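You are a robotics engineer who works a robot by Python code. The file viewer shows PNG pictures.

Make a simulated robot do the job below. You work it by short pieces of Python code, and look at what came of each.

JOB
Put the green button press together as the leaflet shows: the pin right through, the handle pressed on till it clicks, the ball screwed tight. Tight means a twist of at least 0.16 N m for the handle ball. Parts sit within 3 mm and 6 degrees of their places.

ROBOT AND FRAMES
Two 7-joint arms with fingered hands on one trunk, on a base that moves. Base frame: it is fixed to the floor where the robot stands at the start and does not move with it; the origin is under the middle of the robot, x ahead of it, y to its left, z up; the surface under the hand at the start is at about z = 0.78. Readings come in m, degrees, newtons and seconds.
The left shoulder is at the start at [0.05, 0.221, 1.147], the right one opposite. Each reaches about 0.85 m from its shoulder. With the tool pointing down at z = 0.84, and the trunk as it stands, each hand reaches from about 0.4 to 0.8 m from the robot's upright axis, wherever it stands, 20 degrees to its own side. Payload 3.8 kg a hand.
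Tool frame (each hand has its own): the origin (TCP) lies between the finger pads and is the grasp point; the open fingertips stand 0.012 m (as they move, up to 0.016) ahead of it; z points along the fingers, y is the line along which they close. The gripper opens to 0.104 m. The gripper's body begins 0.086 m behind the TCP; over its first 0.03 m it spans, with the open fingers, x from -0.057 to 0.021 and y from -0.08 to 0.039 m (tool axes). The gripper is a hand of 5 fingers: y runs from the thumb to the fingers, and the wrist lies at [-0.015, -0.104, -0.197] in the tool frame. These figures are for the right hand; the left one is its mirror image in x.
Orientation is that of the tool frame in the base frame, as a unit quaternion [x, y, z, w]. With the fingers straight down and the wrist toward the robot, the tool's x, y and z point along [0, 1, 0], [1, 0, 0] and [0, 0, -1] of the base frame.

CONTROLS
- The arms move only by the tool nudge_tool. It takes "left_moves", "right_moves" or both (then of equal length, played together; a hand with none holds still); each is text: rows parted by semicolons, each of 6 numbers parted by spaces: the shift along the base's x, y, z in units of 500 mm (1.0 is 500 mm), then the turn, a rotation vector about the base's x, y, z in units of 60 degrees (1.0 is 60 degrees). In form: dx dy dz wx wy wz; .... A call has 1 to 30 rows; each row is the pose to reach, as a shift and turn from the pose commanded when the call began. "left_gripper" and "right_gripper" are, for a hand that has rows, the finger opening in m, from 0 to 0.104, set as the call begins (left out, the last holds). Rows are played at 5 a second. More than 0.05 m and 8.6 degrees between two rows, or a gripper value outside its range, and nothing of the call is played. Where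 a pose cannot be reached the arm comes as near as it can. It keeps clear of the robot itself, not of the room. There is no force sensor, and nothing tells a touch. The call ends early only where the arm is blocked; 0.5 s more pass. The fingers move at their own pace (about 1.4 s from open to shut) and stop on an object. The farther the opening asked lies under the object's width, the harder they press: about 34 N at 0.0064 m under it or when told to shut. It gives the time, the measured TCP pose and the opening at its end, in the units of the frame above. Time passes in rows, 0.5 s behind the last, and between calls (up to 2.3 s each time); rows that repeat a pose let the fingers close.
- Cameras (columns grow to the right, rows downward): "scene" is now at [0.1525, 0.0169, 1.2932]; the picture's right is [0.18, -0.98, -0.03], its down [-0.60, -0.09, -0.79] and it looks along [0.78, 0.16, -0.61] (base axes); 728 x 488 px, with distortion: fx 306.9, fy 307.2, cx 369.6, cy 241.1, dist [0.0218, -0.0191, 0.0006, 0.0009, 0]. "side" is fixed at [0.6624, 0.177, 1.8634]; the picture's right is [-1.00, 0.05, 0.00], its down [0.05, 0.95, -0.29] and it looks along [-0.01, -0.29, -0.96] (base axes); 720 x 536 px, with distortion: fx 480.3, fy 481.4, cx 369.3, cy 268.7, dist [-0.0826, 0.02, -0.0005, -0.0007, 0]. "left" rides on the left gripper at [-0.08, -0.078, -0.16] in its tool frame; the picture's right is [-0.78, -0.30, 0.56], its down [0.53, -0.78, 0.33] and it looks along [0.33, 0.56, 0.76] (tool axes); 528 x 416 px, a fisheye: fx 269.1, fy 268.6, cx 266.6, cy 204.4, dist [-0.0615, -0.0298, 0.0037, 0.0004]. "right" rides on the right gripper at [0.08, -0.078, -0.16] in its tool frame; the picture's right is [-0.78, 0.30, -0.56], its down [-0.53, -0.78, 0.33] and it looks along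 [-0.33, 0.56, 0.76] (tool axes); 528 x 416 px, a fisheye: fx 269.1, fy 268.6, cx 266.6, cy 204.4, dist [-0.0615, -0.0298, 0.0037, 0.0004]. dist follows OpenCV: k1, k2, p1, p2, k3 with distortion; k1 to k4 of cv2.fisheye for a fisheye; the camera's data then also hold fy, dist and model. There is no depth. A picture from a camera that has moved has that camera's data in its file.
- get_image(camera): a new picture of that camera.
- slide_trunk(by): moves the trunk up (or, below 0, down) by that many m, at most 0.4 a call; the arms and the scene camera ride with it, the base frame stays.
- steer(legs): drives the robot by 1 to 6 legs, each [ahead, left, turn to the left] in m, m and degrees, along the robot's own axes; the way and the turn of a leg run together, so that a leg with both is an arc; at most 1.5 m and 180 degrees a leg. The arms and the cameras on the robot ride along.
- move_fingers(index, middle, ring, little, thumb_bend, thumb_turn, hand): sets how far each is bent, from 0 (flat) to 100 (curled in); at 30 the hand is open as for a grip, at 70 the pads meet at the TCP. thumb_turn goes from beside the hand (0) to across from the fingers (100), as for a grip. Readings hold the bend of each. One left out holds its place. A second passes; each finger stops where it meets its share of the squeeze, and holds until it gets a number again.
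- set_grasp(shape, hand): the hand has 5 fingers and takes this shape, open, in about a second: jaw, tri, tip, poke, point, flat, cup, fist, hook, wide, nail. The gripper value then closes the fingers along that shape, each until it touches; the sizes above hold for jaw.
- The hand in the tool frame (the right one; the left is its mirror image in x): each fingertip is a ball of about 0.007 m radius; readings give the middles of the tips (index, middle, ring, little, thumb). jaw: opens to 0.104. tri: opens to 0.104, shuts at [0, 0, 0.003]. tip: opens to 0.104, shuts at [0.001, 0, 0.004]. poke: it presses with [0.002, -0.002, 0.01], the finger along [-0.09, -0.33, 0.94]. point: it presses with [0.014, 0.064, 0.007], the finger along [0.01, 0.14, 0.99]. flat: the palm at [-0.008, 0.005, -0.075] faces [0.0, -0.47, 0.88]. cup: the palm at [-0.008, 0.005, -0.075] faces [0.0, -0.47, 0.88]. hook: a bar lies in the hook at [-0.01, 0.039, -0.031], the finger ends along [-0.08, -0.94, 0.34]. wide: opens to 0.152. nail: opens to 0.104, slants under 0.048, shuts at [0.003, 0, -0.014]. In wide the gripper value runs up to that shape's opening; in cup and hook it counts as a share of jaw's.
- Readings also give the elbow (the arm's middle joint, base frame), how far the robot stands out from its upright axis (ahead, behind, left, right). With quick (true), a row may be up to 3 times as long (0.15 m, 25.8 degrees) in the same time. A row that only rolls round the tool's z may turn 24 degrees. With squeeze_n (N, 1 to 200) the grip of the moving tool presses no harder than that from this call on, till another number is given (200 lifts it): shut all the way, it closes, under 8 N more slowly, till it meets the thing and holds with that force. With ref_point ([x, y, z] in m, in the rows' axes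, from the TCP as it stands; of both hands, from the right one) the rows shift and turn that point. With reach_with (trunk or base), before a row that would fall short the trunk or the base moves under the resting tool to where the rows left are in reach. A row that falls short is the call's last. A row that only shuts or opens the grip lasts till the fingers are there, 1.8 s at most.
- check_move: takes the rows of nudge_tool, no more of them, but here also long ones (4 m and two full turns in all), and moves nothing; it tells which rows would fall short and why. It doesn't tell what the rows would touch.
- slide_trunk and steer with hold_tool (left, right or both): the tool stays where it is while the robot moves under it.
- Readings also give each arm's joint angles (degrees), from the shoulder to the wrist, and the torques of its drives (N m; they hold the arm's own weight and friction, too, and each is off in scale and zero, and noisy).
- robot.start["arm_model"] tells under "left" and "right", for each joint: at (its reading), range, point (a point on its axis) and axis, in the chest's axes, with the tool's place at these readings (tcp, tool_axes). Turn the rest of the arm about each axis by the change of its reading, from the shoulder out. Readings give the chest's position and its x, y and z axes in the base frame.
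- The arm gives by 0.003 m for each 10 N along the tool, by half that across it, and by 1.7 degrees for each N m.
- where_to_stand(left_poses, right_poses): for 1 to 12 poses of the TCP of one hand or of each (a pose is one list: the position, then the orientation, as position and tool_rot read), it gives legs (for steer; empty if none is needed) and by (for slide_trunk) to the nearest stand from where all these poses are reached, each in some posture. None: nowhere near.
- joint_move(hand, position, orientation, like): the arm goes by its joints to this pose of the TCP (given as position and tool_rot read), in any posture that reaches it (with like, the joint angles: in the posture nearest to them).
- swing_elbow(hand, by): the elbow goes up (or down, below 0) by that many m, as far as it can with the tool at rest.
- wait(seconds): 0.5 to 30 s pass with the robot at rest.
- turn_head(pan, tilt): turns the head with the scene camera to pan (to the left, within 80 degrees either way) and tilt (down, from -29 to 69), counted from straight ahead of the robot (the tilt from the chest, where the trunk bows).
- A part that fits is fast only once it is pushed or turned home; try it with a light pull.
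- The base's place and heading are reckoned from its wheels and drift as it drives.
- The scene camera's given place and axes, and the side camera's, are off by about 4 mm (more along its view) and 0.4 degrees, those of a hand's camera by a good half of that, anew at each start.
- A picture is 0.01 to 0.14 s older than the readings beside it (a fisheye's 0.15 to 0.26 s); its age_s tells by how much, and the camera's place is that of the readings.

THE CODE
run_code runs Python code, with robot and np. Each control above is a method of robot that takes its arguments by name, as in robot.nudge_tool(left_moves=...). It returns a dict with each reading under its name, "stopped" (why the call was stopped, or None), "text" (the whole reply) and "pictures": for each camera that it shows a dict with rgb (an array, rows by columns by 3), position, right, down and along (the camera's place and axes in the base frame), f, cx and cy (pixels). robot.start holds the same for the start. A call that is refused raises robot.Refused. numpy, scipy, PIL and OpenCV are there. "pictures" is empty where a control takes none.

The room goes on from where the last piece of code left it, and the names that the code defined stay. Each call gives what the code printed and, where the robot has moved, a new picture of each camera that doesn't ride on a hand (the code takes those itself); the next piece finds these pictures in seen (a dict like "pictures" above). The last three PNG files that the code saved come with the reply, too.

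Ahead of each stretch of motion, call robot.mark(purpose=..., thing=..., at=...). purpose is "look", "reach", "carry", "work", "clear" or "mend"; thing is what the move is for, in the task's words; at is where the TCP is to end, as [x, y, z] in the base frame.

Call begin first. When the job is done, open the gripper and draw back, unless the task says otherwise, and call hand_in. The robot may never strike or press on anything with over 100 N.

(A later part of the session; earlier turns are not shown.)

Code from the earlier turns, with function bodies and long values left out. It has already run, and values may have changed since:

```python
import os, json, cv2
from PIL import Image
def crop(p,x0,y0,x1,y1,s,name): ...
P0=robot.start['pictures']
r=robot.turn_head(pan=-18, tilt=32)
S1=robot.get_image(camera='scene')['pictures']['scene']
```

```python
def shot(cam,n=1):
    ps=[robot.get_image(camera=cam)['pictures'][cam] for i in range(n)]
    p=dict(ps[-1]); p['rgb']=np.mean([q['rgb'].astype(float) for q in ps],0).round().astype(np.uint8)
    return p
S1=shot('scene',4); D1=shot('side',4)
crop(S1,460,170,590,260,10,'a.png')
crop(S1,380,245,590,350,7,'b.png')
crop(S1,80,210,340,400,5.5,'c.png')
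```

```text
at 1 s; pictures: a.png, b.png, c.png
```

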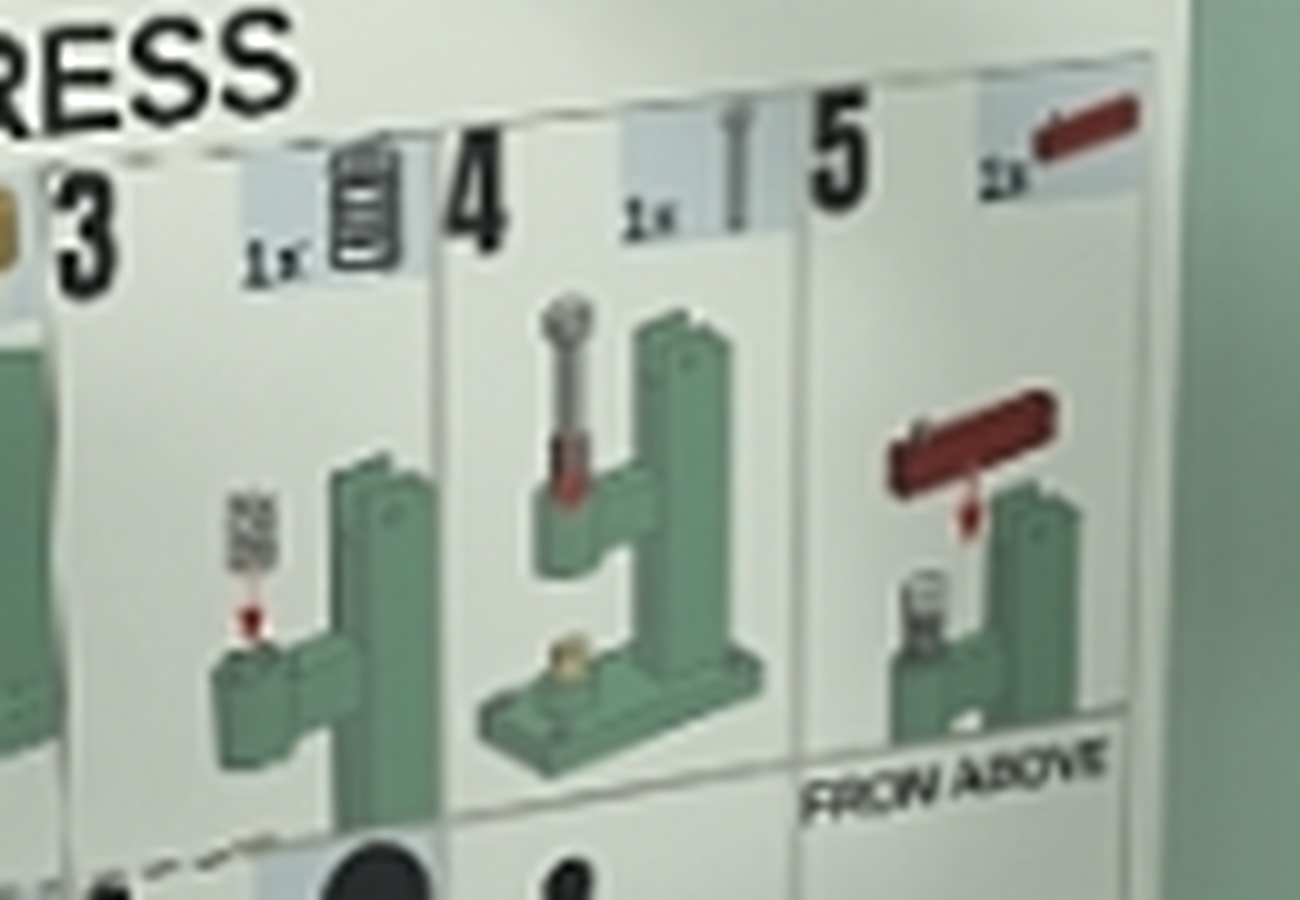

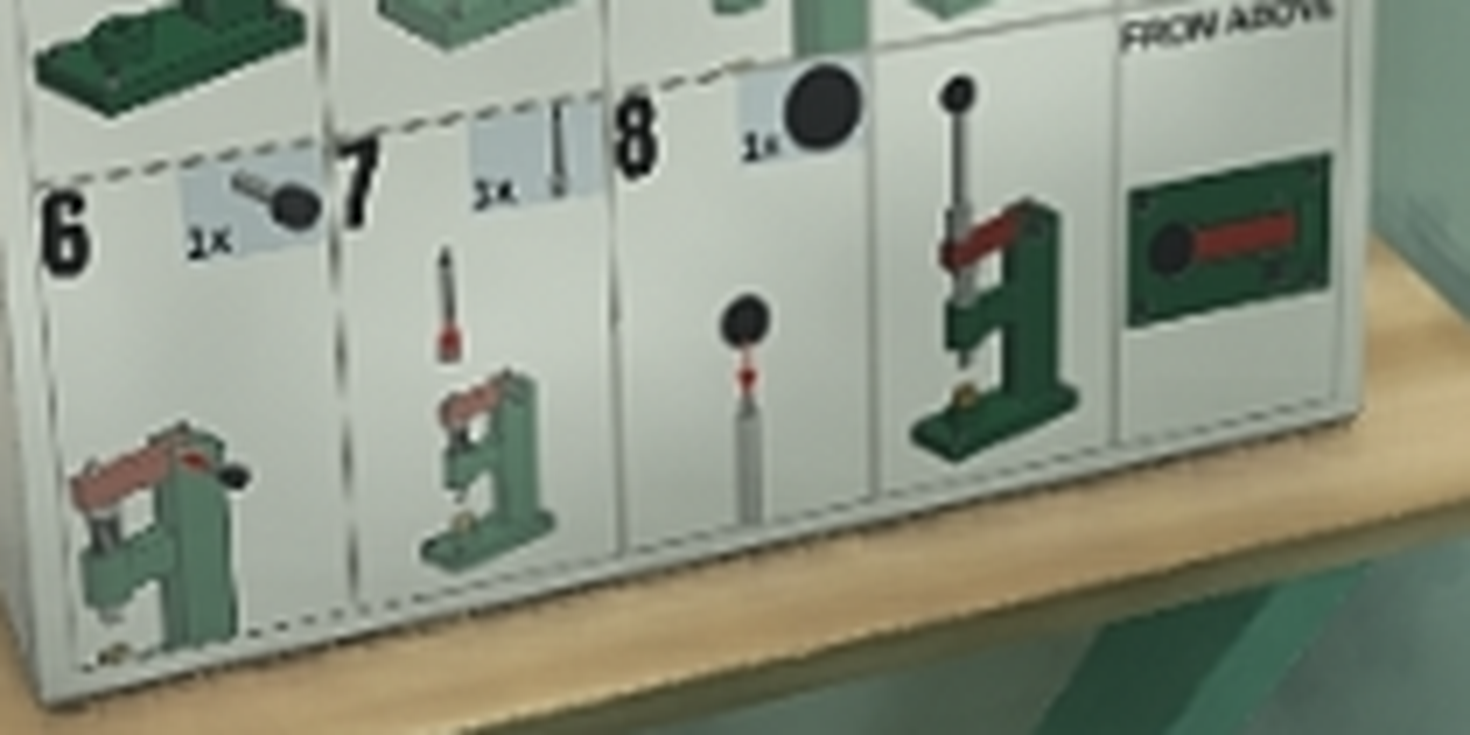

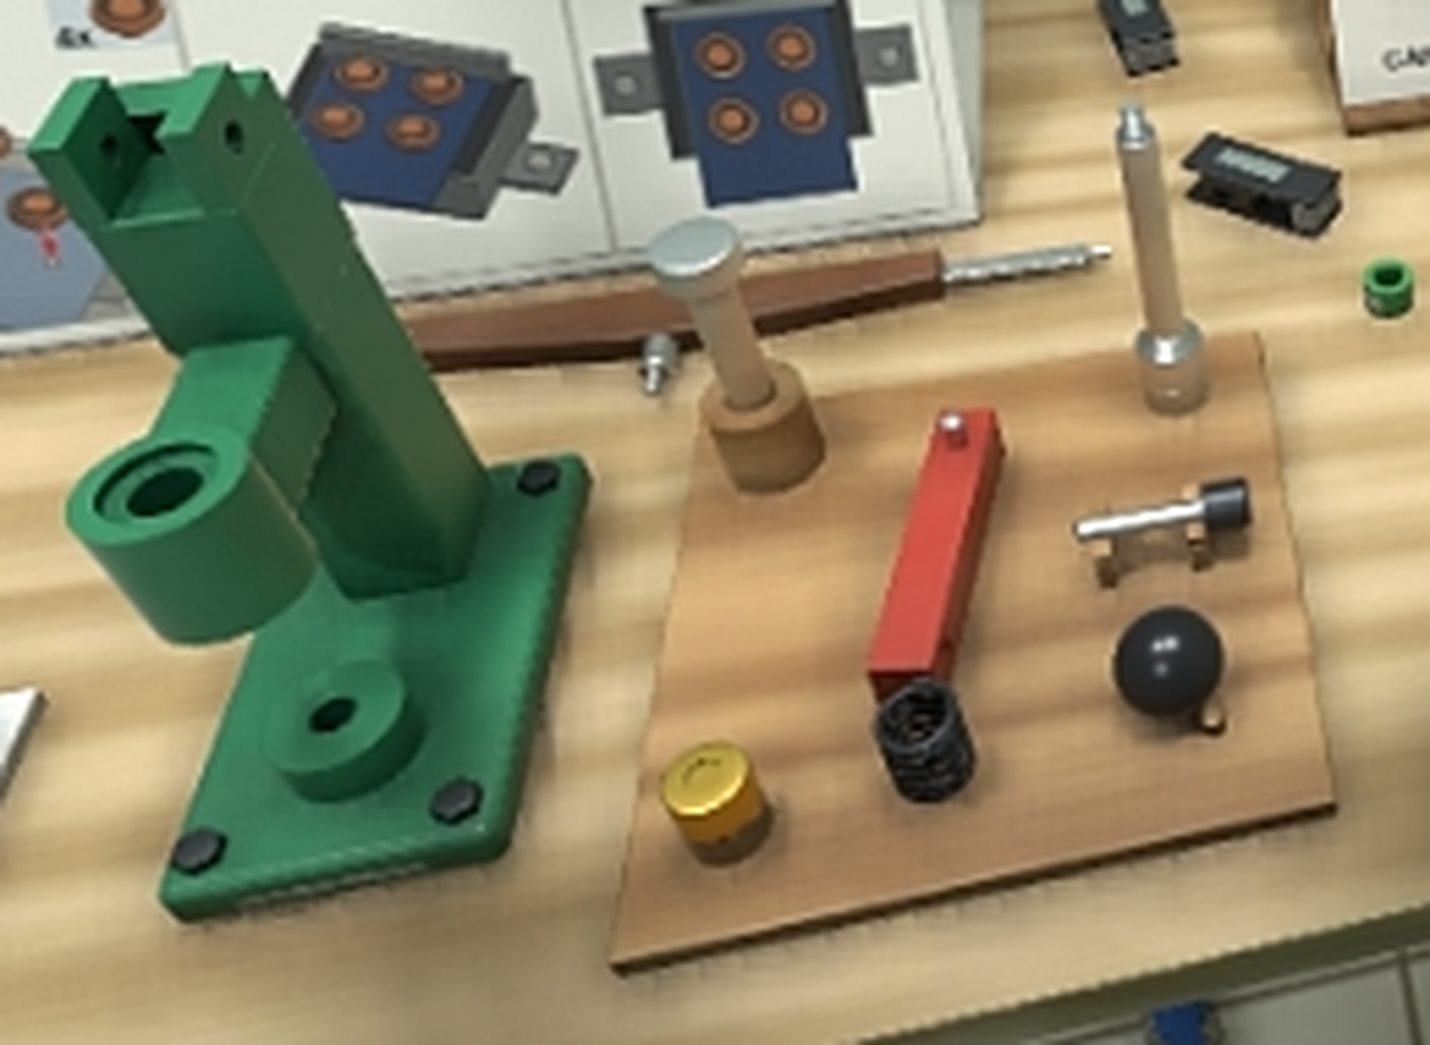

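```python
lib='''
import numpy as np, cv2
from PIL import Image, ImageDraw
from scipy.spatial.transform import Rotation as Rot
from scipy.optimize import least_squares
def camR(p):
    R=np.array([p['right'],p['down'],p['along']],float)
    u,s,vt=np.linalg.svd(R); return u@vt
def proj(p,X):
    X=np.atleast_2d(np.asarray(X,float))
    c=(X-p['position'])@camR(p).T
    d=p['dist']
    if p['model']=='fisheye':
        r=np.hypot(c[:,0],c[:,1]); th=np.arctan2(r,c[:,2])
        td=th*(1+d[0]*th**2+d[1]*th**4+d[2]*th**6+d[3]*th**8)
        k=td/np.maximum(r,1e-12); x=c[:,0]*k; y=c[:,1]*k
    else:
        a=c[:,0]/c[:,2]; b=c[:,1]/c[:,2]; r2=a*a+b*b
        k=1+d[0]*r2+d[1]*r2**2+d[4]*r2**3
        x=a*k+2*d[2]*a*b+d[3]*(r2+2*a*a); y=b*k+d[2]*(r2+2*b*b)+2*d[3]*a*b
    return np.stack([p['f']*x+p['cx'],p['fy']*y+p['cy']],1)
def ray(p,uv):
    x=(uv[0]-p['cx'])/p['f']; y=(uv[1]-p['cy'])/p['fy']; d=p['dist']
    if p['model']=='fisheye':
        td=np.hypot(x,y); th=td
        for i in range(30):
            f=th*(1+d[0]*th**2+d[1]*th**4+d[2]*th**6+d[3]*th**8)-td
            th-=f/(1+3*d[0]*th**2+5*d[1]*th**4+7*d[2]*th**6+9*d[3]*th**8)
        v=np.array([np.sin(th)*x/td,np.sin(th)*y/td,np.cos(th)])
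    else:
        a,b=x,y
        for i in range(50):
            r2=a*a+b*b; k=1+d[0]*r2+d[1]*r2**2+d[4]*r2**3
            a,b=(x-2*d[2]*a*b-d[3]*(r2+2*a*a))/k,(y-d[2]*(r2+2*b*b)-2*d[3]*a*b)/k
        v=np.array([a,b,1]); v/=np.linalg.norm(v)
    return camR(p).T@v
def onz(p,uv,z):
    v=ray(p,uv); return p['position']+v*(z-p['position'][2])/v[2]
def onplane(p,uv,P,n):
    v=ray(p,uv); return p['position']+v*np.dot(np.asarray(P)-p['position'],n)/np.dot(v,n)
def tri(obs):
    A=np.zeros((3,3)); b=np.zeros(3)
    for p,uv in obs:
        v=ray(p,uv); M=np.eye(3)-np.outer(v,v); A+=M; b+=M@p['position']
    X=np.linalg.solve(A,b)
    r=least_squares(lambda X:np.concatenate([proj(p,X)[0]-uv for p,uv in obs]),X)
    return r.x, r.fun.reshape(-1,2)
def view(p,x0,y0,x1,y1,s,name=None,curves=(),pts=(),grid=0,gain=1.0,gamma=1.0):
    rgb=p['rgb']
    M=np.array([[s,0,(0.5-x0)*s-0.5],[0,s,(0.5-y0)*s-0.5]],float)
    im=cv2.warpAffine(rgb,M,(int((x1-x0)*s),int((y1-y0)*s)),flags=cv2.INTER_CUBIC)
    if gain!=1 or gamma!=1: im=(np.clip((im/255.)**gamma*gain,0,1)*255).astype(np.uint8)
    im=np.ascontiguousarray(im)
    T=lambda uv:(np.asarray(uv)-[x0,y0]+0.5)*s-0.5
    cols=[(255,0,255),(0,255,255),(255,255,0),(255,0,0),(0,128,255),(255,255,255)]
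    for i,c in enumerate(curves):
        col=cols[0]
        if isinstance(c,tuple): c,k=c; col=cols[k]
        q=T(proj(p,c)); cv2.polylines(im,[np.round(q*16).astype(np.int32)],False,col,1,cv2.LINE_AA,4)
    for X in pts:
        q=T(proj(p,X)[0]); cv2.drawMarker(im,(int(round(q[0])),int(round(q[1]))),(255,255,0),cv2.MARKER_CROSS,9,1)
    if grid:
        for x in range(int(np.ceil(x0/grid)*grid),int(x1),grid):
            u=int(round(T([x,0])[0])); cv2.line(im,(u,0),(u,8),(255,255,0),1); cv2.putText(im,str(x),(u-12,20),0,0.4,(255,255,0),1)
            for y in range(int(np.ceil(y0/grid)*grid),int(y1),grid):
                v=int(round(T([0,y])[1])); cv2.circle(im,(u,v),1,(0,255,255),-1)
        for y in range(int(np.ceil(y0/grid)*grid),int(y1),grid):
            v=int(round(T([0,y])[1])); cv2.line(im,(0,v),(8,v),(255,255,0),1); cv2.putText(im,str(y),(10,v+4),0,0.4,(255,255,0),1)
    if name: Image.fromarray(im).save(name)
    return im
def circ(c,r,ax=(0,0,1),n=60):
    ax=np.asarray(ax,float); ax=ax/np.linalg.norm(ax)
    a=np.cross(ax,[1,0,0] if abs(ax[0])<0.9 else [0,1,0]); a/=np.linalg.norm(a); b=np.cross(ax,a)
    t=np.linspace(0,2*np.pi,n+1)[:,None]
    return np.asarray(c)+r*(np.cos(t)*a+np.sin(t)*b)
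def rect(p,c,half,N=800,up=(0,0,1)):
    """virtual pinhole camera aimed at c, half width 'half' (m) at that distance"""
    c=np.asarray(c,float); al=c-p['position']; D=np.linalg.norm(al); al/=D
    rt=np.cross(al,up); rt/=np.linalg.norm(rt); dn=np.cross(al,rt)
    f=N/2*D/half
    q=dict(position=p['position'].copy(),right=rt,down=dn,along=al,f=f,fy=f,cx=(N-1)/2,cy=(N-1)/2,dist=np.zeros(5),model='radial')
    u,v=np.meshgrid(np.arange(N),np.arange(N))
    d=al+((u.ravel()-q['cx'])/f)[:,None]*rt+((v.ravel()-q['cy'])/f)[:,None]*dn
    m=proj(p,p['position']+d).astype(np.float32).reshape(N,N,2)
    q['rgb']=cv2.remap(p['rgb'],m[...,0],m[...,1],cv2.INTER_CUBIC)
    return q
def rv(p,c,half,N=600,up=(0,0,1),**k):
    q=rect(p,c,half,N,up); return view(q,0,0,N,N,1,**k)
def tile(ims,name,cols=None):
    cols=cols or len(ims); h=max(i.shape[0] for i in ims); w=max(i.shape[1] for i in ims)
    rows=(len(ims)+cols-1)//cols; o=np.zeros((rows*h,cols*w,3),np.uint8)
    for k,i in enumerate(ims): o[(k//cols)*h:(k//cols)*h+i.shape[0],(k%cols)*w:(k%cols)*w+i.shape[1]]=i
    Image.fromarray(o).save(name)
'''
open('lib.py','w').write(lib); exec(lib)
np.set_printoptions(precision=4,suppress=True,linewidth=150)
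S0=P0['scene']; L0=shot('left',4); R0=shot('right',4)
print(S1['position'],L0['position'],R0['position'])
def c2(x0,y0,s,u,v): return (x0+(u+0.5)/s-0.5, y0+(v+0.5)/s-0.5)
a=lambda u,v:c2(260,190,5,u,v); b=lambda u,v:c2(340,280,6,u,v); c=lambda u,v:c2(80,210,5.5,u,v); h=lambda u,v:c2(0,0,2.5,u,v)
F={
'anvilhole':[(S0,a(238,570)),(S1,c(333,714)),(L0,h(877,601)),(R0,h(131,361))],
'guide':[(S0,a(195,369)),(S1,c(158,480)),(D1,b(583,931)),(L0,h(829,563)),(R0,h(121,288))],
'die':[(S0,a(470,716)),(S1,c(707,778)),(D1,b(667,597)),(L0,h(1031,583)),(R0,h(167,469))],
'ball':[(S0,a(843,765)),(S1,c(1169,660)),(D1,b(597,236)),(L0,h(1152,477)),(R0,h(292,552))],
'ram':[(S0,a(555,293)),(S1,c(694,248)),(D1,b(256,587)),(L0,h(915,376)),(R0,h(278,291))],
'handletop':[(S0,a(931,270)),(S1,c(1131,110)),(D1,b(251,140)),(L0,h(1060,252)),(R0,h(419,370))],
'stud':[(S0,a(706,492)),(S1,c(952,423)),(D1,b(326,406)),(L0,h(1024,404)),(R0,h(305,405))],
'spring':[(S0,a(633,730)),(S1,c(917,716)),(D1,b(641,432)),(L0,h(1091,537)),(R0,h(217,505))],
'pinhead':[(S0,a(922,643)),(S1,c(1226,504)),(D1,b(440,168)),(L0,h(1134,403)),(R0,h(351,513))],
'pintip':[(S0,a(786,622)),(S1,c(1076,530)),(D1,b(445,304)),(L0,h(1092,432)),(R0,h(305,481))],
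'holeR':[(S0,a(298,133)),(S1,c(234,134)),(R0,h(202,187))],
'holeLin':[(S0,a(224,124)),(S1,c(110,148))],
'b1':[(S0,a(137,634)),(S1,c(198,850)),(D1,b(616,1016)),(L0,h(858,657)),(R0,h(99,371))],
'b2':[(S0,a(297,663)),(S1,c(456,801)),(D1,b(607,817)),(L0,h(934,615)),(R0,h(133,411))],
'b3':[(S0,a(396,435)),(S1,c(538,476)),(D1,b(251,821)),(L0,h(869,482)),(R0,h(218,313))],
'brdFL':[(S0,a(371,834)),(S1,c(611,965)),(D1,b(751,684)),(L0,h(1021,648)),(R0,h(131,496))],
'brdFR':[(S0,a(965,953)),(S1,c(1336,801)),(D1,b(720,125)),(L0,h(1217,512)),(R0,h(304,639))],
'brdBR':[(S0,a(973,492)),(S1,c(1258,333)),(D1,b(166,130)),(L0,h(1088,319)),(R0,h(427,452))],
}
for k,o in F.items():
    X,e=tri(o); print(k,X,np.round(e,1).tolist())
```

```text
[ 0.1481 -0.0278  1.2901] [0.3691 0.1542 1.2937] [ 0.3523 -0.0767  1.3315]
anvilhole [0.5371 0.2295 0.8153] [[0.2, -0.3], [1.2, 0.6], [0.2, 0.8], [-1.2, -2.1]]
guide [0.5353 0.2262 0.9269] [[0.9, -0.5], [2.4, 0.1], [2.0, 3.7], [1.0, 0.2], [-0.8, -2.2]]
die [0.4831 0.1191 0.8175] [[0.8, -0.3], [1.9, -0.4], [0.9, 3.2], [0.8, 0.2], [-0.8, -0.9]]
ball [ 0.4962 -0.0159  0.8024] [[0.5, -0.7], [1.7, 0.0], [0.0, 2.8], [1.1, -0.1], [-0.5, -0.3]]
ram [0.6325 0.1126 0.8976] [[0.8, -0.3], [1.6, -0.2], [0.6, 3.0], [1.3, -0.3], [-0.4, -1.0]]
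handletop [ 0.6274 -0.0323  0.9295] [[0.0, 0.2], [1.1, 0.6], [0.3, 2.0], [1.3, -0.8], [0.4, -1.4]]
stud [0.602  0.045  0.8241] [[0.7, -0.4], [1.8, -0.4], [0.3, 3.0], [1.1, -0.0], [-0.5, -0.7]]
spring [0.4868 0.06   0.817 ] [[0.5, -0.1], [1.8, 0.1], [1.0, 3.1], [0.7, -0.9], [-0.7, -0.8]]
pinhead [ 0.5533 -0.0433  0.8059] [[0.1, -0.6], [1.6, -0.0], [0.1, 3.1], [1.4, -0.4], [0.1, -0.2]]
pintip [0.5545 0.0077 0.8071] [[0.9, -0.7], [2.1, 0.1], [0.4, 3.0], [1.1, 0.5], [-0.2, -1.4]]
holeR [0.6148 0.2089 0.9776] [[-0.4, -0.1], [1.1, 0.5], [-1.2, -1.5]]
holeLin [0.5937 0.2273 0.9935] [[0.0, -0.2], [0.0, 0.2]]
b1 [0.5096 0.2622 0.8031] [[1.0, -0.5], [2.2, -0.5], [1.9, 3.8], [1.0, 0.2], [-1.5, -1.1]]
b2 [0.5074 0.1948 0.801 ] [[1.1, -0.3], [2.1, -0.4], [1.6, 3.8], [1.2, 0.3], [-0.8, -1.5]]
b3 [0.6345 0.1883 0.8038] [[1.0, -0.3], [1.9, -0.3], [1.2, 3.3], [0.9, -0.3], [-0.5, -1.0]]
brdFL [0.4496 0.1497 0.7866] [[1.1, -0.5], [2.6, -0.6], [1.0, 3.0], [0.4, 1.5], [-1.3, -1.3]]
brdFR [ 0.4423 -0.0596  0.7835] [[0.3, -0.5], [1.4, 0.0], [-0.1, 2.9], [0.8, -1.0], [-0.8, 0.6]]
brdBR [ 0.6534 -0.0694  0.7877] [[0.6, 0.4], [1.6, 0.2], [0.7, 2.1], [0.0, -0.9], [-0.1, -1.1]]
at 1 s; pictures: none, as the robot has not moved
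```

```python
lib2='''
AM=robot.start['arm_model']
def fk(h,q,chest=None,full=False):
    m=AM[h]; R=np.eye(3); t=np.zeros(3); J=[]
    for i in range(7):
        a=np.array(m['axis'][i]); a=a/np.linalg.norm(a); p=np.array(m['point'][i])
        J.append((R@p+t,R@a))
        Ri=Rot.from_rotvec(a*np.radians(q[i]-m['at'][i])).as_matrix()
        t=R@(p-Ri@p)+t; R=R@Ri
    P=R@np.array(m['tcp'])+t; A=R@np.array(m['tool_axes']).T
    if chest is not None:
        C,CA=chest; P=C+CA@P; A=CA@A; J=[(C+CA@p,CA@a) for p,a in J]
    return (P,A,J) if full else (P,A)
def chest_of(r): return (np.array(r['chest position']),np.array(r['chest axes']).T)
def jac(h,q,chest):
    P,A,J=fk(h,q,chest,True)
    return P,A,np.array([np.r_[np.cross(a,P-p),a] for p,a in J]).T
def ik(h,P,A,q0,chest,it=80,center=0.03):
    rg=np.array(AM[h]['range']); q=np.array(q0,float); mid=rg.mean(1); hw=(rg[:,1]-rg[:,0])/2
    for i in range(it):
        p,a,J=jac(h,q,chest)
        e=np.r_[P-p,Rot.from_matrix(A@a.T).as_rotvec()*0.3]; J=J.copy(); J[3:]*=0.3
        free=np.ones(7,bool)
        for k in range(3):
            Jf=J*free; Ji=Jf.T@np.linalg.inv(Jf@Jf.T+1e-4*np.eye(6))
            g=-center*((q-mid)/hw)**5*free*(i<it-8)
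            dq=Ji@e+(np.eye(7)-Ji@Jf)@g*5
            dq=np.degrees(dq); n=np.abs(dq).max()
            if n>12: dq*=12/n
            bad=((q+dq<rg[:,0])|(q+dq>rg[:,1]))&free&((q<=rg[:,0]+1e-6)|(q>=rg[:,1]-1e-6))
            if not bad.any(): break
            free&=~bad
        q=np.clip(q+dq,rg[:,0],rg[:,1])
    p,a=fk(h,q,chest)
    return q,np.linalg.norm(P-p),np.degrees(Rot.from_matrix(A@a.T).magnitude())
DOWN=np.array([[0,1,0],[1,0,0],[0,0,-1]],float).T
def Rz(d): return Rot.from_euler('z',d,degrees=True).as_matrix()
def Ry(d): return Rot.from_euler('y',d,degrees=True).as_matrix()
def Rx(d): return Rot.from_euler('x',d,degrees=True).as_matrix()
def ori(h,yaw,tilt=0,pitch=0):
    """yaw: heading of tool y (thumb->fingers); tilt: about tool y, index side up; pitch: about tool x, fingers side up"""
    s=1 if h=='right' else -1
    return Rz(yaw)@Ry(-pitch)@Rx(s*tilt)@DOWN
def pose(r,h): return np.array(r[h+'_position']),Rot.from_quat(r[h+'_tool_rot']).as_matrix()
def rowtxt(P0,A0,poses):
    return '; '.join(' '.join('%.5f'%v for v in np.r_[(np.asarray(P)-P0)/0.5,np.degrees(Rot.from_matrix(A@A0.T).as_rotvec())/60]) for P,A in poses)
'''
open('lib2.py','w').write(lib2); exec(lib2)
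ST=robot.start; CH=chest_of(ST)
for h in('left','right'): print(fk(h,ST[h+'_joint angles'],CH)[0],ST[h+'_position'])
print(ori('right',-90,45)); print(ori('left',90,45))
def scan(h,P,tilt=0,pitch=0,dz=0,yaws=range(-180,181,15)):
    ch=(CH[0]+[0,0,dz],CH[1]); out={}
    for sgn in(1,-1):
        q=ik(h,np.array(P),ori(h,0,tilt,pitch),ST[h+'_joint angles'],ch,120)[0]
        for y in range(0,181*sgn,15*sgn):
            q,e,ea=ik(h,np.array(P),ori(h,y,tilt,pitch),q,ch,30)
            out[y]=(e<0.002 and ea<1)
    return [y for y in sorted(out) if out[y]]
import time; t=time.time()
for h in('left','right'):
    for nm,P,tl in[('die45',[.483,.119,.81],45),('anvil45',[.537,.229,.83],45),('lever',[.56,.05,.81],0),('leverplace',[.57,.227,.99],0),('ramhigh',[.537,.229,1.08],0),('ball',[.53,.229,1.16],0)]:
        print(h,nm,scan(h,P,tl))
print(time.time()-t)
```

```text
[0.4481 0.2347 1.1317] [0.4485, 0.2353, 1.1323]
[ 0.4296 -0.1576  1.1719] [0.43, -0.1584, 1.1715]
[[ 0.7071  0.      0.7071]
 [ 0.     -1.      0.    ]
 [ 0.7071  0.     -0.7071]]
[[-0.7071  0.      0.7071]
 [ 0.      1.     -0.    ]
 [-0.7071  0.     -0.7071]]
left die45 [-90, -75, -60, -45, -30, -15, 0, 15, 30, 45, 60, 75, 90, 105, 120]
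left anvil45 [-60, -45, -30, -15, 0, 15, 30, 45, 60, 75, 90, 105, 120, 135, 150]
left lever [-135, -120, -105, -90, -75, -60, -45, -30, -15, 0, 15, 30, 45, 60, 75, 90, 105]
left leverplace [-150, -135, -120, -105, -90, -75, -60, -45, -30, -15, 0, 15, 30, 45, 60, 75, 90, 105, 120, 135, 150]
left ramhigh [-150, -135, -120, -105, -90, -75, -60, -45, -30, -15, 0, 15, 30, 45, 60, 75, 90, 105, 120, 135]
left ball [-120, -105, -90, -75, -60, -45, -30, -15, 0, 15, 30, 45, 60, 75, 90, 105, 120]
right die45 [-90, -75, -60, -45, -30, 0, 15, 30]
right anvil45 [-45, -30, -15, 0, 15, 30]
right lever [-75, -60, -45, -30, -15, 0, 15, 30, 45]
right leverplace [15, 30, 45]
right ramhigh [0, 15, 30, 45]
right ball [15, 30, 45]
19.63626217842102
at 1 s; pictures: none, as the robot has not moved
```

```python
lib3='''
OFF={c:np.zeros(6) for c in('scene','side','left','right')}
def cor(p,off=None):
    o=OFF[p['cam']] if off is None else off
    R=camR(p['raw']); q=dict(p)
    q['position']=p['raw']['position']+R.T@o[:3]
    R2=Rot.from_rotvec(o[3:]).as_matrix()@R
    q['right'],q['down'],q['along']=R2
    return q
def tag(p,cam):
    p['cam']=cam; p['raw']={k:np.array(p[k],float) for k in('position','right','down','along')}; return p
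def shot(cam,n=3):
    rs=[robot.get_image(camera=cam) for i in range(n)]
    ps=[r['pictures'][cam] for r in rs]
    p=dict(ps[-1]); p['rgb']=np.mean([q['rgb'].astype(float) for q in ps],0).round().astype(np.uint8)
    p['state']={k:v for k,v in rs[-1].items() if k not in('pictures','text')}
    return tag(p,cam)
SIG={'scene':(0.004,0.007),'side':(0.004,0.007),'left':(0.0022,0.004),'right':(0.0022,0.004)}
'''
open('lib3.py','w').write(lib3); exec(lib3)
for p,cn in((S0,'scene'),(S1,'scene'),(D1,'side'),(L0,'left'),(R0,'right')): tag(p,cn)
F.pop('holeLin')
def BA(F,px=0.35):
    names=list(F); cams=list(OFF)
    X0=np.concatenate([np.concatenate([OFF[c] for c in cams])]+[tri([(cor(p),uv) for p,uv in F[k]])[0] for k in names])
    def res(x):
        off={c:x[6*i:6*i+6] for i,c in enumerate(cams)}; out=[]; cache={}
        for j,k in enumerate(names):
            for p,uv in F[k]:
                if id(p) not in cache: cache[id(p)]=cor(p,off[p['cam']])
                out.append((proj(cache[id(p)],x[24+3*j:27+3*j])[0]-uv)/px)
        for c in cams: out.append(off[c][:3]/SIG[c][0]); out.append(off[c][3:]/SIG[c][1])
        return np.concatenate(out)
    r=least_squares(res,X0,loss='soft_l1',x_scale=1e-3)
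    for i,c in enumerate(cams): OFF[c]=r.x[6*i:6*i+6]; print(c,OFF[c][:3]*1000,np.degrees(OFF[c][3:]))
    PT={}
    for k in names:
        X,e=tri([(cor(p),uv) for p,uv in F[k]]); PT[k]=X; print(k,X,np.round(e,1).tolist())
    return PT
PT=BA(F)
V=[cor(p) for p in(S0,S1,D1,L0,R0)]
tile([rv(p,[.605,.226,.985],0.04,450,gamma=0.75,up=(0,0,1)) for p in V],'a.png',3)
tile([rv(p,[.483,.119,.805],0.03,450,gamma=0.85) for p in V],'b.png',3)
tile([rv(p,[.537,.228,.865],0.075,450,gamma=0.75) for p in V],'c.png',3)
```

```text
scene [0.6572 2.5604 5.6985] [ 0.0277 -0.0315  0.153 ]
side [ 0.0526 -1.1196 -3.1374] [ 0.4237 -0.0341  0.1122]
left [ 1.8396  1.1883 -0.2221] [ 0.0346 -0.098   0.0634]
right [ 0.5231 -0.6512 -1.3726] [ 0.1324  0.1633 -0.111 ]
anvilhole [0.5369 0.2274 0.8122] [[0.1, -0.1], [0.0, 0.3], [0.2, 0.0], [-0.0, -0.4]]
guide [0.5362 0.2266 0.9213] [[0.1, -0.1], [0.0, 0.3], [0.1, 0.0], [0.1, -0.0], [0.1, -0.3]]
die [0.4827 0.1189 0.8147] [[0.1, 0.1], [-0.2, -0.2], [0.0, -0.2], [-0.2, 0.1], [0.1, 0.2]]
ball [ 0.4951 -0.0155  0.8013] [[-0.0, -0.2], [-0.0, 0.1], [-0.2, -0.0], [0.1, 0.1], [-0.1, 0.2]]
ram [0.6329 0.1131 0.8932] [[0.1, -0.1], [-0.3, -0.4], [-0.3, -0.0], [0.1, 0.3], [-0.1, 0.4]]
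handletop [ 0.6271 -0.0318  0.9264] [[-0.3, 0.3], [-0.3, 0.2], [0.0, -0.5], [0.2, -0.1], [0.2, -0.4]]
stud [0.6017 0.0455 0.8208] [[0.1, -0.1], [0.2, -0.4], [-0.2, 0.1], [-0.0, 0.4], [-0.2, 0.2]]
spring [0.4861 0.06   0.8152] [[-0.2, 0.3], [-0.1, 0.2], [0.4, -0.0], [-0.3, -0.8], [0.1, 0.0]]
pinhead [ 0.5523 -0.0426  0.8041] [[-0.4, -0.2], [0.1, -0.0], [-0.1, 0.5], [0.4, -0.1], [0.3, 0.3]]
pintip [0.5537 0.0082 0.8049] [[0.3, -0.3], [0.5, 0.1], [0.1, 0.1], [0.1, 0.8], [0.2, -0.7]]
holeR [0.6189 0.2092 0.9707] [[-0.3, -0.1], [0.1, -0.1], [0.1, 0.3]]
b1 [0.5106 0.2628 0.7971] [[0.1, 0.0], [-0.1, -0.0], [-0.1, 0.1], [0.1, -0.3], [-0.4, 0.2]]
b2 [0.5077 0.1949 0.7966] [[0.2, 0.2], [-0.1, -0.0], [0.2, 0.2], [0.2, 0.0], [0.2, -0.3]]
b3 [0.6355 0.1893 0.7982] [[0.1, 0.0], [-0.0, -0.1], [0.1, 0.1], [-0.2, -0.0], [0.0, 0.3]]
brdFL [0.4494 0.1493 0.7838] [[0.3, 0.0], [0.4, -0.3], [-0.1, -0.5], [-0.6, 1.1], [-0.2, -0.4]]
brdFR [ 0.4411 -0.0589  0.7838] [[-0.2, 0.1], [-0.2, 0.1], [-0.2, 0.2], [0.0, -0.9], [-0.4, 0.8]]
brdBR [ 0.6528 -0.0685  0.7849] [[0.1, 0.7], [0.3, 0.1], [0.6, -0.4], [-1.0, -0.4], [-0.1, -0.7]]
at 1 s; pictures: a.png, b.png, c.png
```

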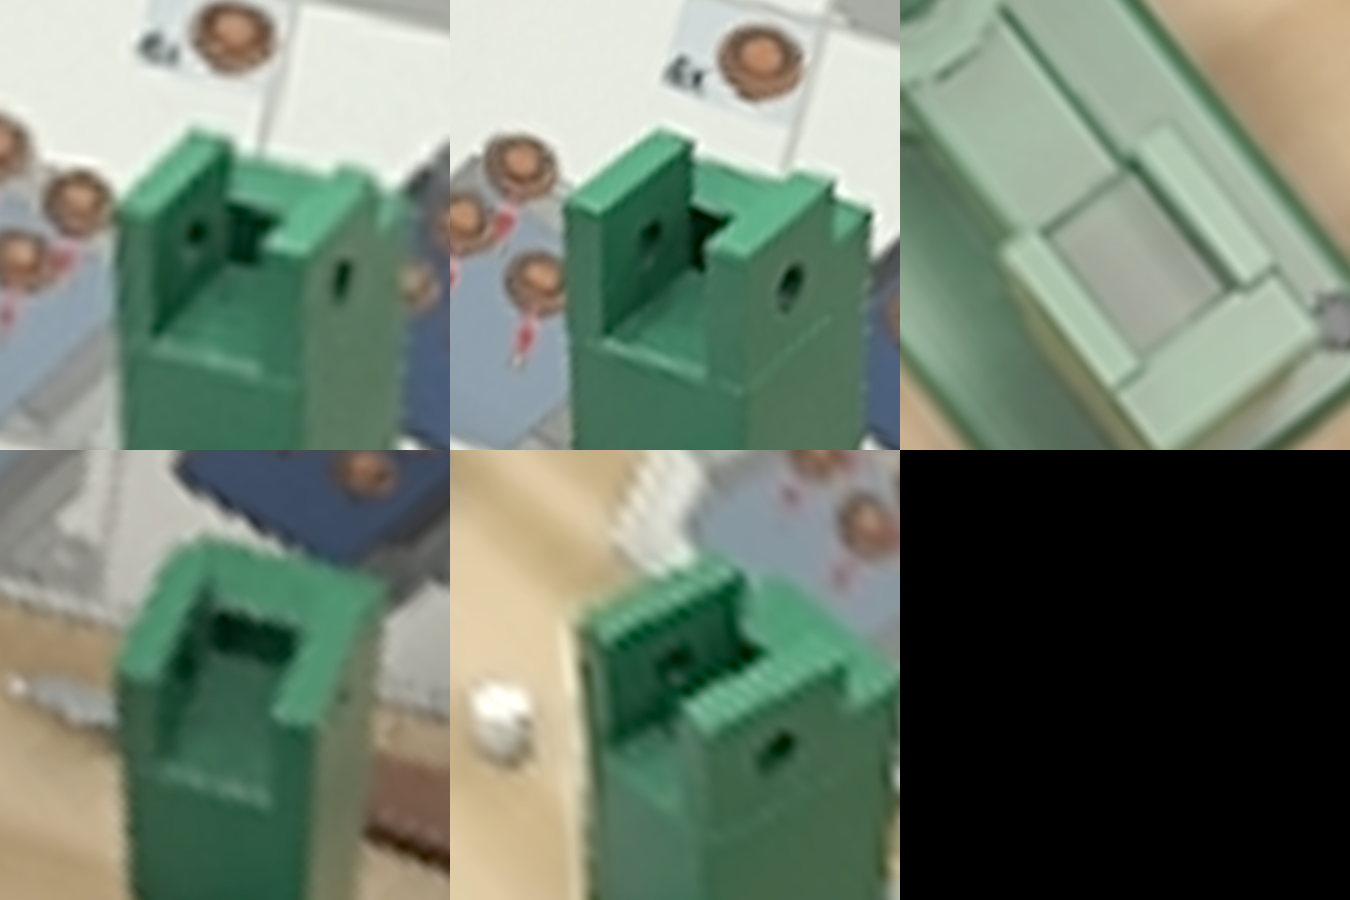

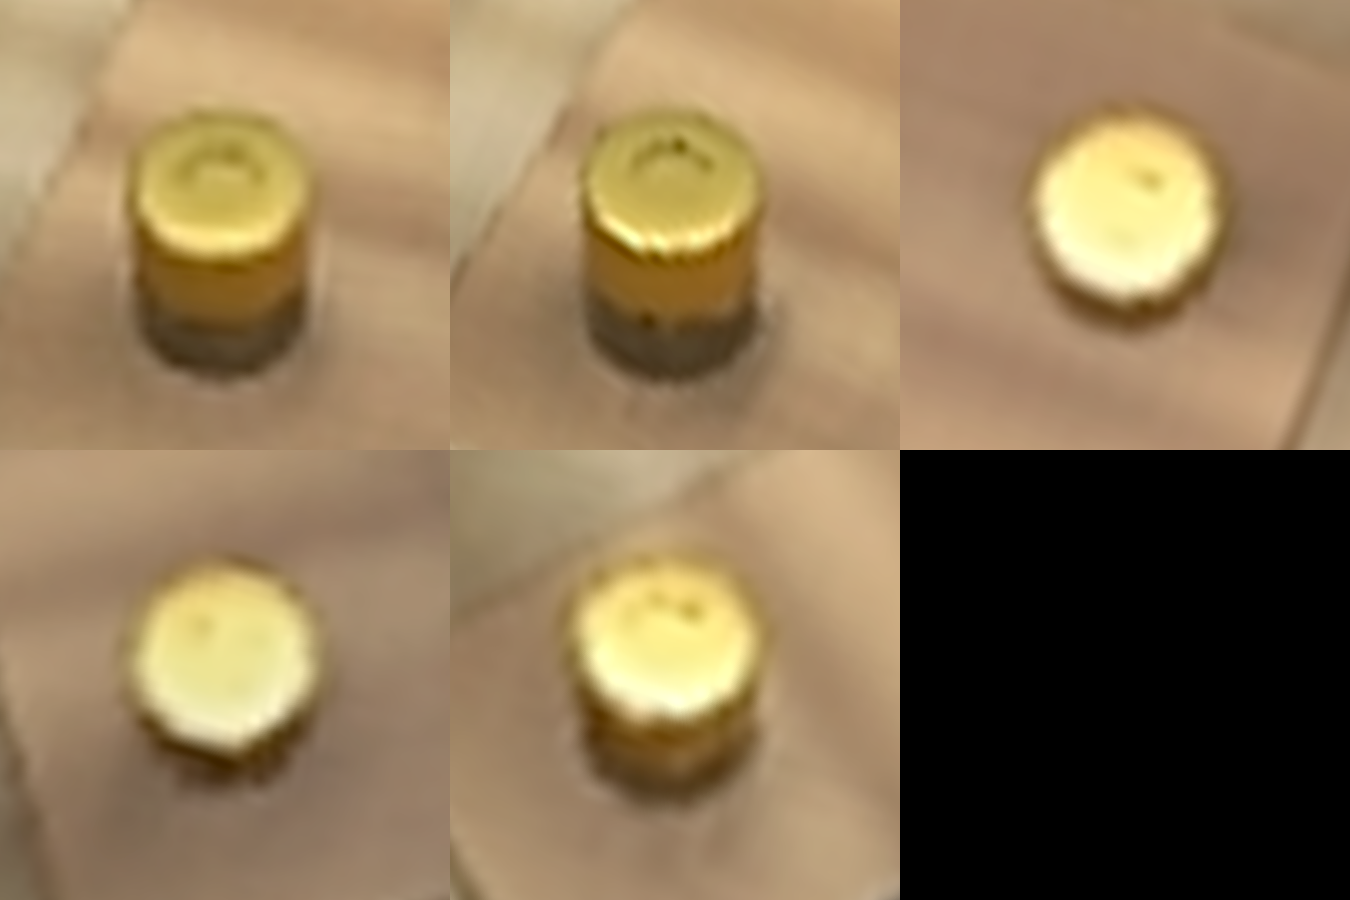

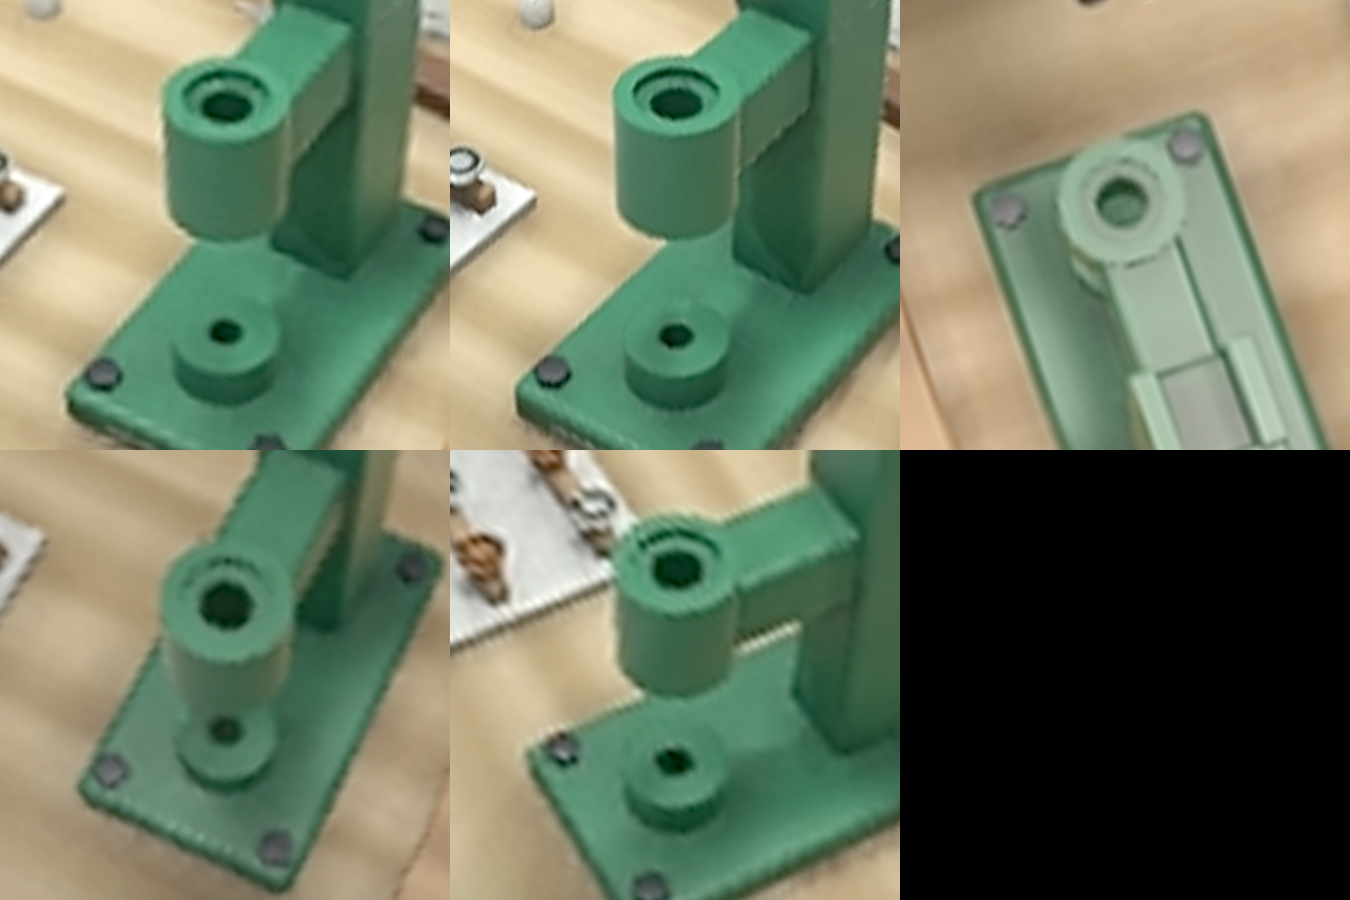

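```python
lib4='''
LAST={}
def keep(r):
    global CUR
    CUR={k:v for k,v in r.items() if k not in('pictures','text')}; return r
def show(r,h):
    P,A=pose(r,h)
    print('t',r['time_s'],'stopped',r.get('stopped'),h,'P',P,'w',r[h+'_gripper_width'],'bend',r[h+'_bend'])
    print('  q',r[h+'_joint angles'],'tau',r[h+'_joint torques'],'chest',r['chest position'])
    if h in CMD: print('  dev mm',(P-CMD[h][0])*1000,'deg',np.degrees(Rot.from_matrix(A@CMD[h][1].T).as_rotvec()))
    print('  tips',r[h+'_fingertips'])
'''
open('lib4.py','w').write(lib4); exec(lib4)
CMD={'left':(np.array([0.4485,0.2353,1.1323]),pose(ST,'left')[1]),'right':(np.array([0.43,-0.1584,1.1715]),pose(ST,'right')[1])}
robot.mark(purpose="reach", thing="die", at=[0.478,0.119,0.812])
r=keep(robot.set_grasp(shape='tip',hand='left')); show(r,'left')
L=shot('left'); D=shot('side'); R=shot('right')
tile([view(L,60,120,360,380,3,gamma=0.6),rv(cor(D),[.44,.235,1.17],0.1,780,gamma=0.6)],'a.png')
```

```text
t 2.2 stopped None left P [0.4484 0.2353 1.1324] w 0.0984 bend [31.0, 92.0, 94.0, 93.0, 30.0, 97.0]
  q [71.5, 51.4, -22.7, 123.6, 64.6, -115.2, 44.4] tau [12.97, 2.51, 4.87, 0.01, -0.44, 0.7, 0.08] chest [0.011, -0.0002, 1.1519]
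  dev mm [-0.1  0.   0.1] deg [0. 0. 0.]
  tips [[-0.0015, 0.0573, 0.002], [0.0089, -0.0026, -0.0458], [0.0248, -0.0077, -0.0533], [0.0377, -0.0087, -0.0572], [0.0001, -0.0587, 0.0019]]
at 2 s; pictures: scene, side, a.png
```

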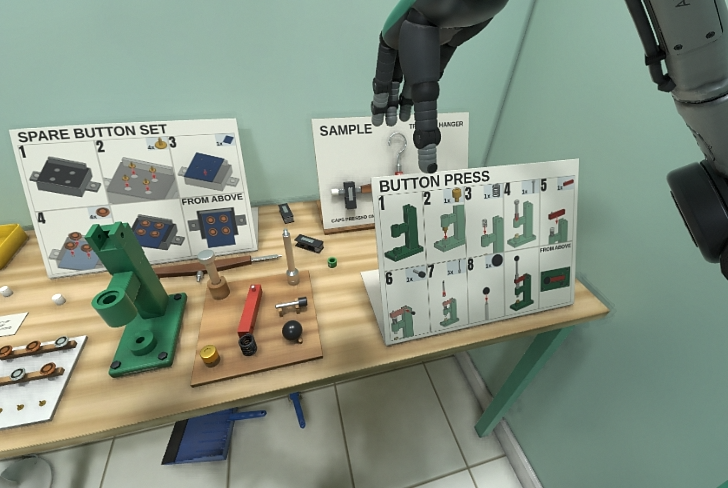

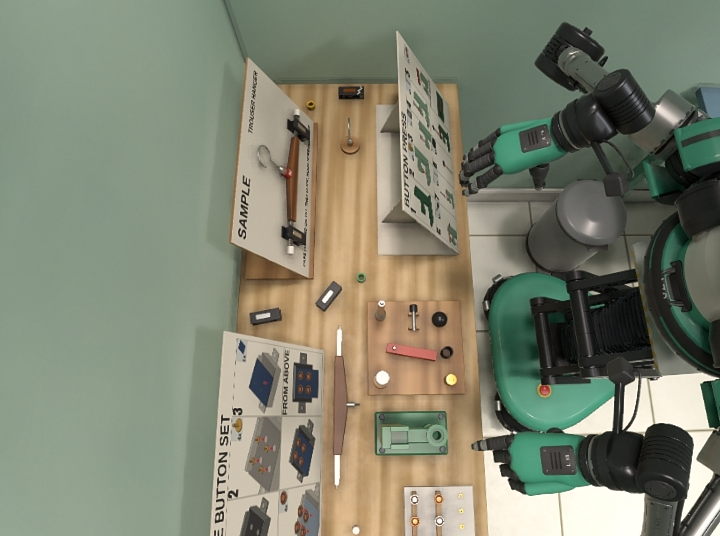

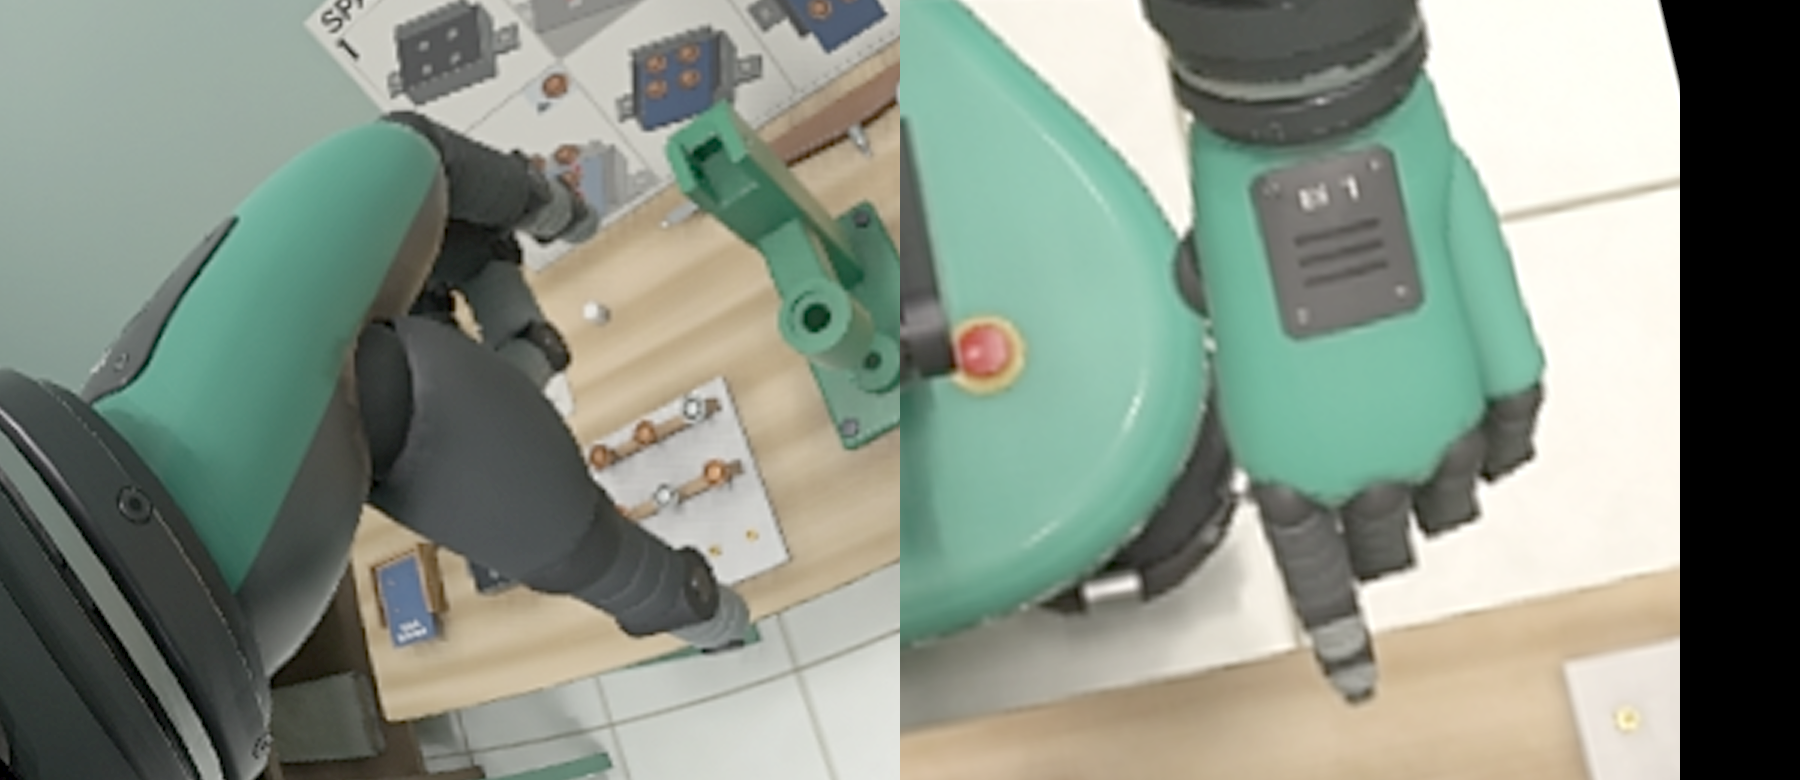

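```python
lib5='''
from scipy.spatial.transform import Slerp
from scipy.ndimage import gaussian_filter1d
def plan(P0,A0,wps,v=0.035,w=6.5,smooth=0.0,ease=True):
    """poses along waypoints, about v m / w deg a row at most, corners rounded by 'smooth' rows"""
    Ps=[np.asarray(P0,float)]+[np.asarray(p,float) for p,a in wps]; As=[A0]+[a for p,a in wps]
    T=[0]
    for i in range(1,len(Ps)):
        T.append(T[-1]+max(np.linalg.norm(Ps[i]-Ps[i-1])/v,np.degrees(Rot.from_matrix(As[i]@As[i-1].T).magnitude())/w,1e-3))
    T=np.array(T); tt=np.linspace(0,T[-1],400)
    PP=np.stack([np.interp(tt,T,np.array(Ps)[:,k]) for k in range(3)],1)
    Q=Slerp(T,Rot.from_matrix(np.array(As)))(tt).as_quat()
    for i in range(1,len(Q)):
        if Q[i]@Q[i-1]<0: Q[i]*=-1
    if smooth>0:
        s=smooth/(tt[1]-tt[0])
        def sm(Y):
            Z=np.r_[2*Y[0]-Y[:0:-1],Y,2*Y[-1]-Y[-2::-1]]; return gaussian_filter1d(Z,s,axis=0)[399:799]
        PP=sm(PP); Q=sm(Q)
    n=int(np.ceil(T[-1]-1e-6)); n=max(n,1)
    if ease and n>=3:
        wts=np.r_[0.5,np.ones(n-1),0.6,0.25]
    else: wts=np.ones(n)
    u=np.cumsum(wts)/wts.sum()*T[-1]
    out=[(np.array([np.interp(x,tt,PP[:,k]) for k in range(3)]),Rot.from_quat([np.interp(x,tt,Q[:,k]) for k in range(4)]).as_matrix()) for x in u]
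    out[-1]=(Ps[-1],As[-1])
    return out
def play(rows,grip=None,quiet=False,**kw):
    """rows: {hand: [poses]}"""
    n=max(len(x) for x in rows.values()); a=dict(kw)
    for h in rows:
        rows[h]=list(rows[h])+[rows[h][-1]]*(n-len(rows[h]))
        a[h+'_moves']=rowtxt(*CMD[h],rows[h])
        if grip and grip.get(h) is not None: a[h+'_gripper']=grip[h]
    r=keep(robot.nudge_tool(**a))
    for h in rows:
        CMD[h]=rows[h][-1]
        if not quiet or r['stopped']: show(r,h)
    if r['stopped']: print(r['text'])
    return r
def go(h,wps,grip=None,v=0.035,w=6.5,smooth=0.0,ease=True,hold=0,quiet=False,**kw):
    rows=plan(*CMD[h],wps,v,w,smooth,ease); rows+= [rows[-1]]*hold
    return play({h:rows},{h:grip},quiet,**kw)
def chk(h,wps):
    r=robot.check_move(**{h+'_moves':rowtxt(*CMD[h],wps)}); print(r['text']); return r
def tips(r,h):
    P,A=pose(r,h); return P+np.array(r[h+'_fingertips'])@A.T
'''
open('lib5.py','w').write(lib5); exec(lib5)
Ad=ori('left',65,45)
dieC=np.array([0.4827,0.1189,0.8075])
Pg=dieC-Ad@np.array([0,0,0.007])
pre=Pg-Ad[:,2]*0.045+[0,0,0.005]
print(Pg,pre)
chk('left',[(pre,Ad),(Pg,Ad),(Pg+[-0.01,0,0.03],Ad),(np.array([0.48,0.235,0.84]),Ad),(np.array([0.532,0.23,0.84]),Ad),(np.array([0.532,0.23,0.82]),Ad)])
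rows=plan(*CMD['left'],[(pre,Ad)])
q=CUR['left_joint angles']
for P,A in rows:
    q,e,ea=ik('left',P,A,q,CH,20); print(P,np.round(q),round(e,4),np.round(fk('left',q,CH,True)[2][3][0],3))
```

```text
[0.4782 0.121  0.8124] [0.4494 0.1344 0.8493]
left hand would fall short: row 1 (row 1: joint 4 at its end (1 is at the shoulder); short by 0.161 m and 42.0 degrees; another posture of the arm reaches the last pose; with reach_with the robot looks for a place from which the rows are in reach)
left fingertips at the last pose, as now bent (base frame): [[0.558, 0.281, 0.819], [0.495, 0.243, 0.846], [0.479, 0.247, 0.839], [0.468, 0.25, 0.834], [0.508, 0.176, 0.818]]
[0.4485 0.2312 1.1208] [  81.   64.  -38.  126.   73. -102.   53.] 0.0 [0.195 0.475 1.127]
[0.4486 0.223  1.0979] [ 84.  70. -47. 130.  71. -95.  62.] 0.0 [0.174 0.487 1.137]
[0.4487 0.2149 1.075 ] [ 85.  72. -52. 135.  67. -90.  72.] 0.0 [0.162 0.492 1.139]
[0.4487 0.2067 1.0521] [ 84.  74. -57. 138.  62. -87.  82.] 0.0 [0.155 0.495 1.137]
[0.4488 0.1985 1.0292] [ 82.  74. -61. 141.  55. -86.  92.] 0.0 [0.154 0.495 1.132]
[0.4489 0.1904 1.0063] [ 80.  74. -65. 144.  47. -86. 102.] 0.0 [0.157 0.494 1.124]
[0.449  0.1822 0.9833] [ 77.  71. -69. 144.  39. -87. 111.] 0.0035 [0.166 0.489 1.113]
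[0.449  0.174  0.9604] [ 72.  68. -71. 144.  30. -89. 120.] 0.0053 [0.176 0.482 1.097]
[0.4491 0.1659 0.9375] [ 66.  65. -72. 144.  21. -92. 128.] 0.0029 [0.181 0.474 1.075]
[0.4492 0.1577 0.9146] [ 56.  61. -70. 143.  11. -95. 134.] 0.0 [0.181 0.463 1.044]
[0.4492 0.1495 0.8917] [ 45.  55. -65. 141.   1. -98. 136.] 0.0 [0.173 0.445 1.002]
[0.4493 0.1414 0.8687] [ 31.  47. -57. 137. -11. -98. 136.] 0.0 [0.148 0.419 0.953]
[0.4494 0.1365 0.855 ] [ 18.  39. -48. 135. -21. -95. 131.] 0.0 [0.111 0.387 0.912]
[0.4494 0.1344 0.8493] [  8.  30. -40. 134. -29. -91. 123.] 0.0 [0.073 0.35  0.884]
at 2 s; pictures: scene, side
```

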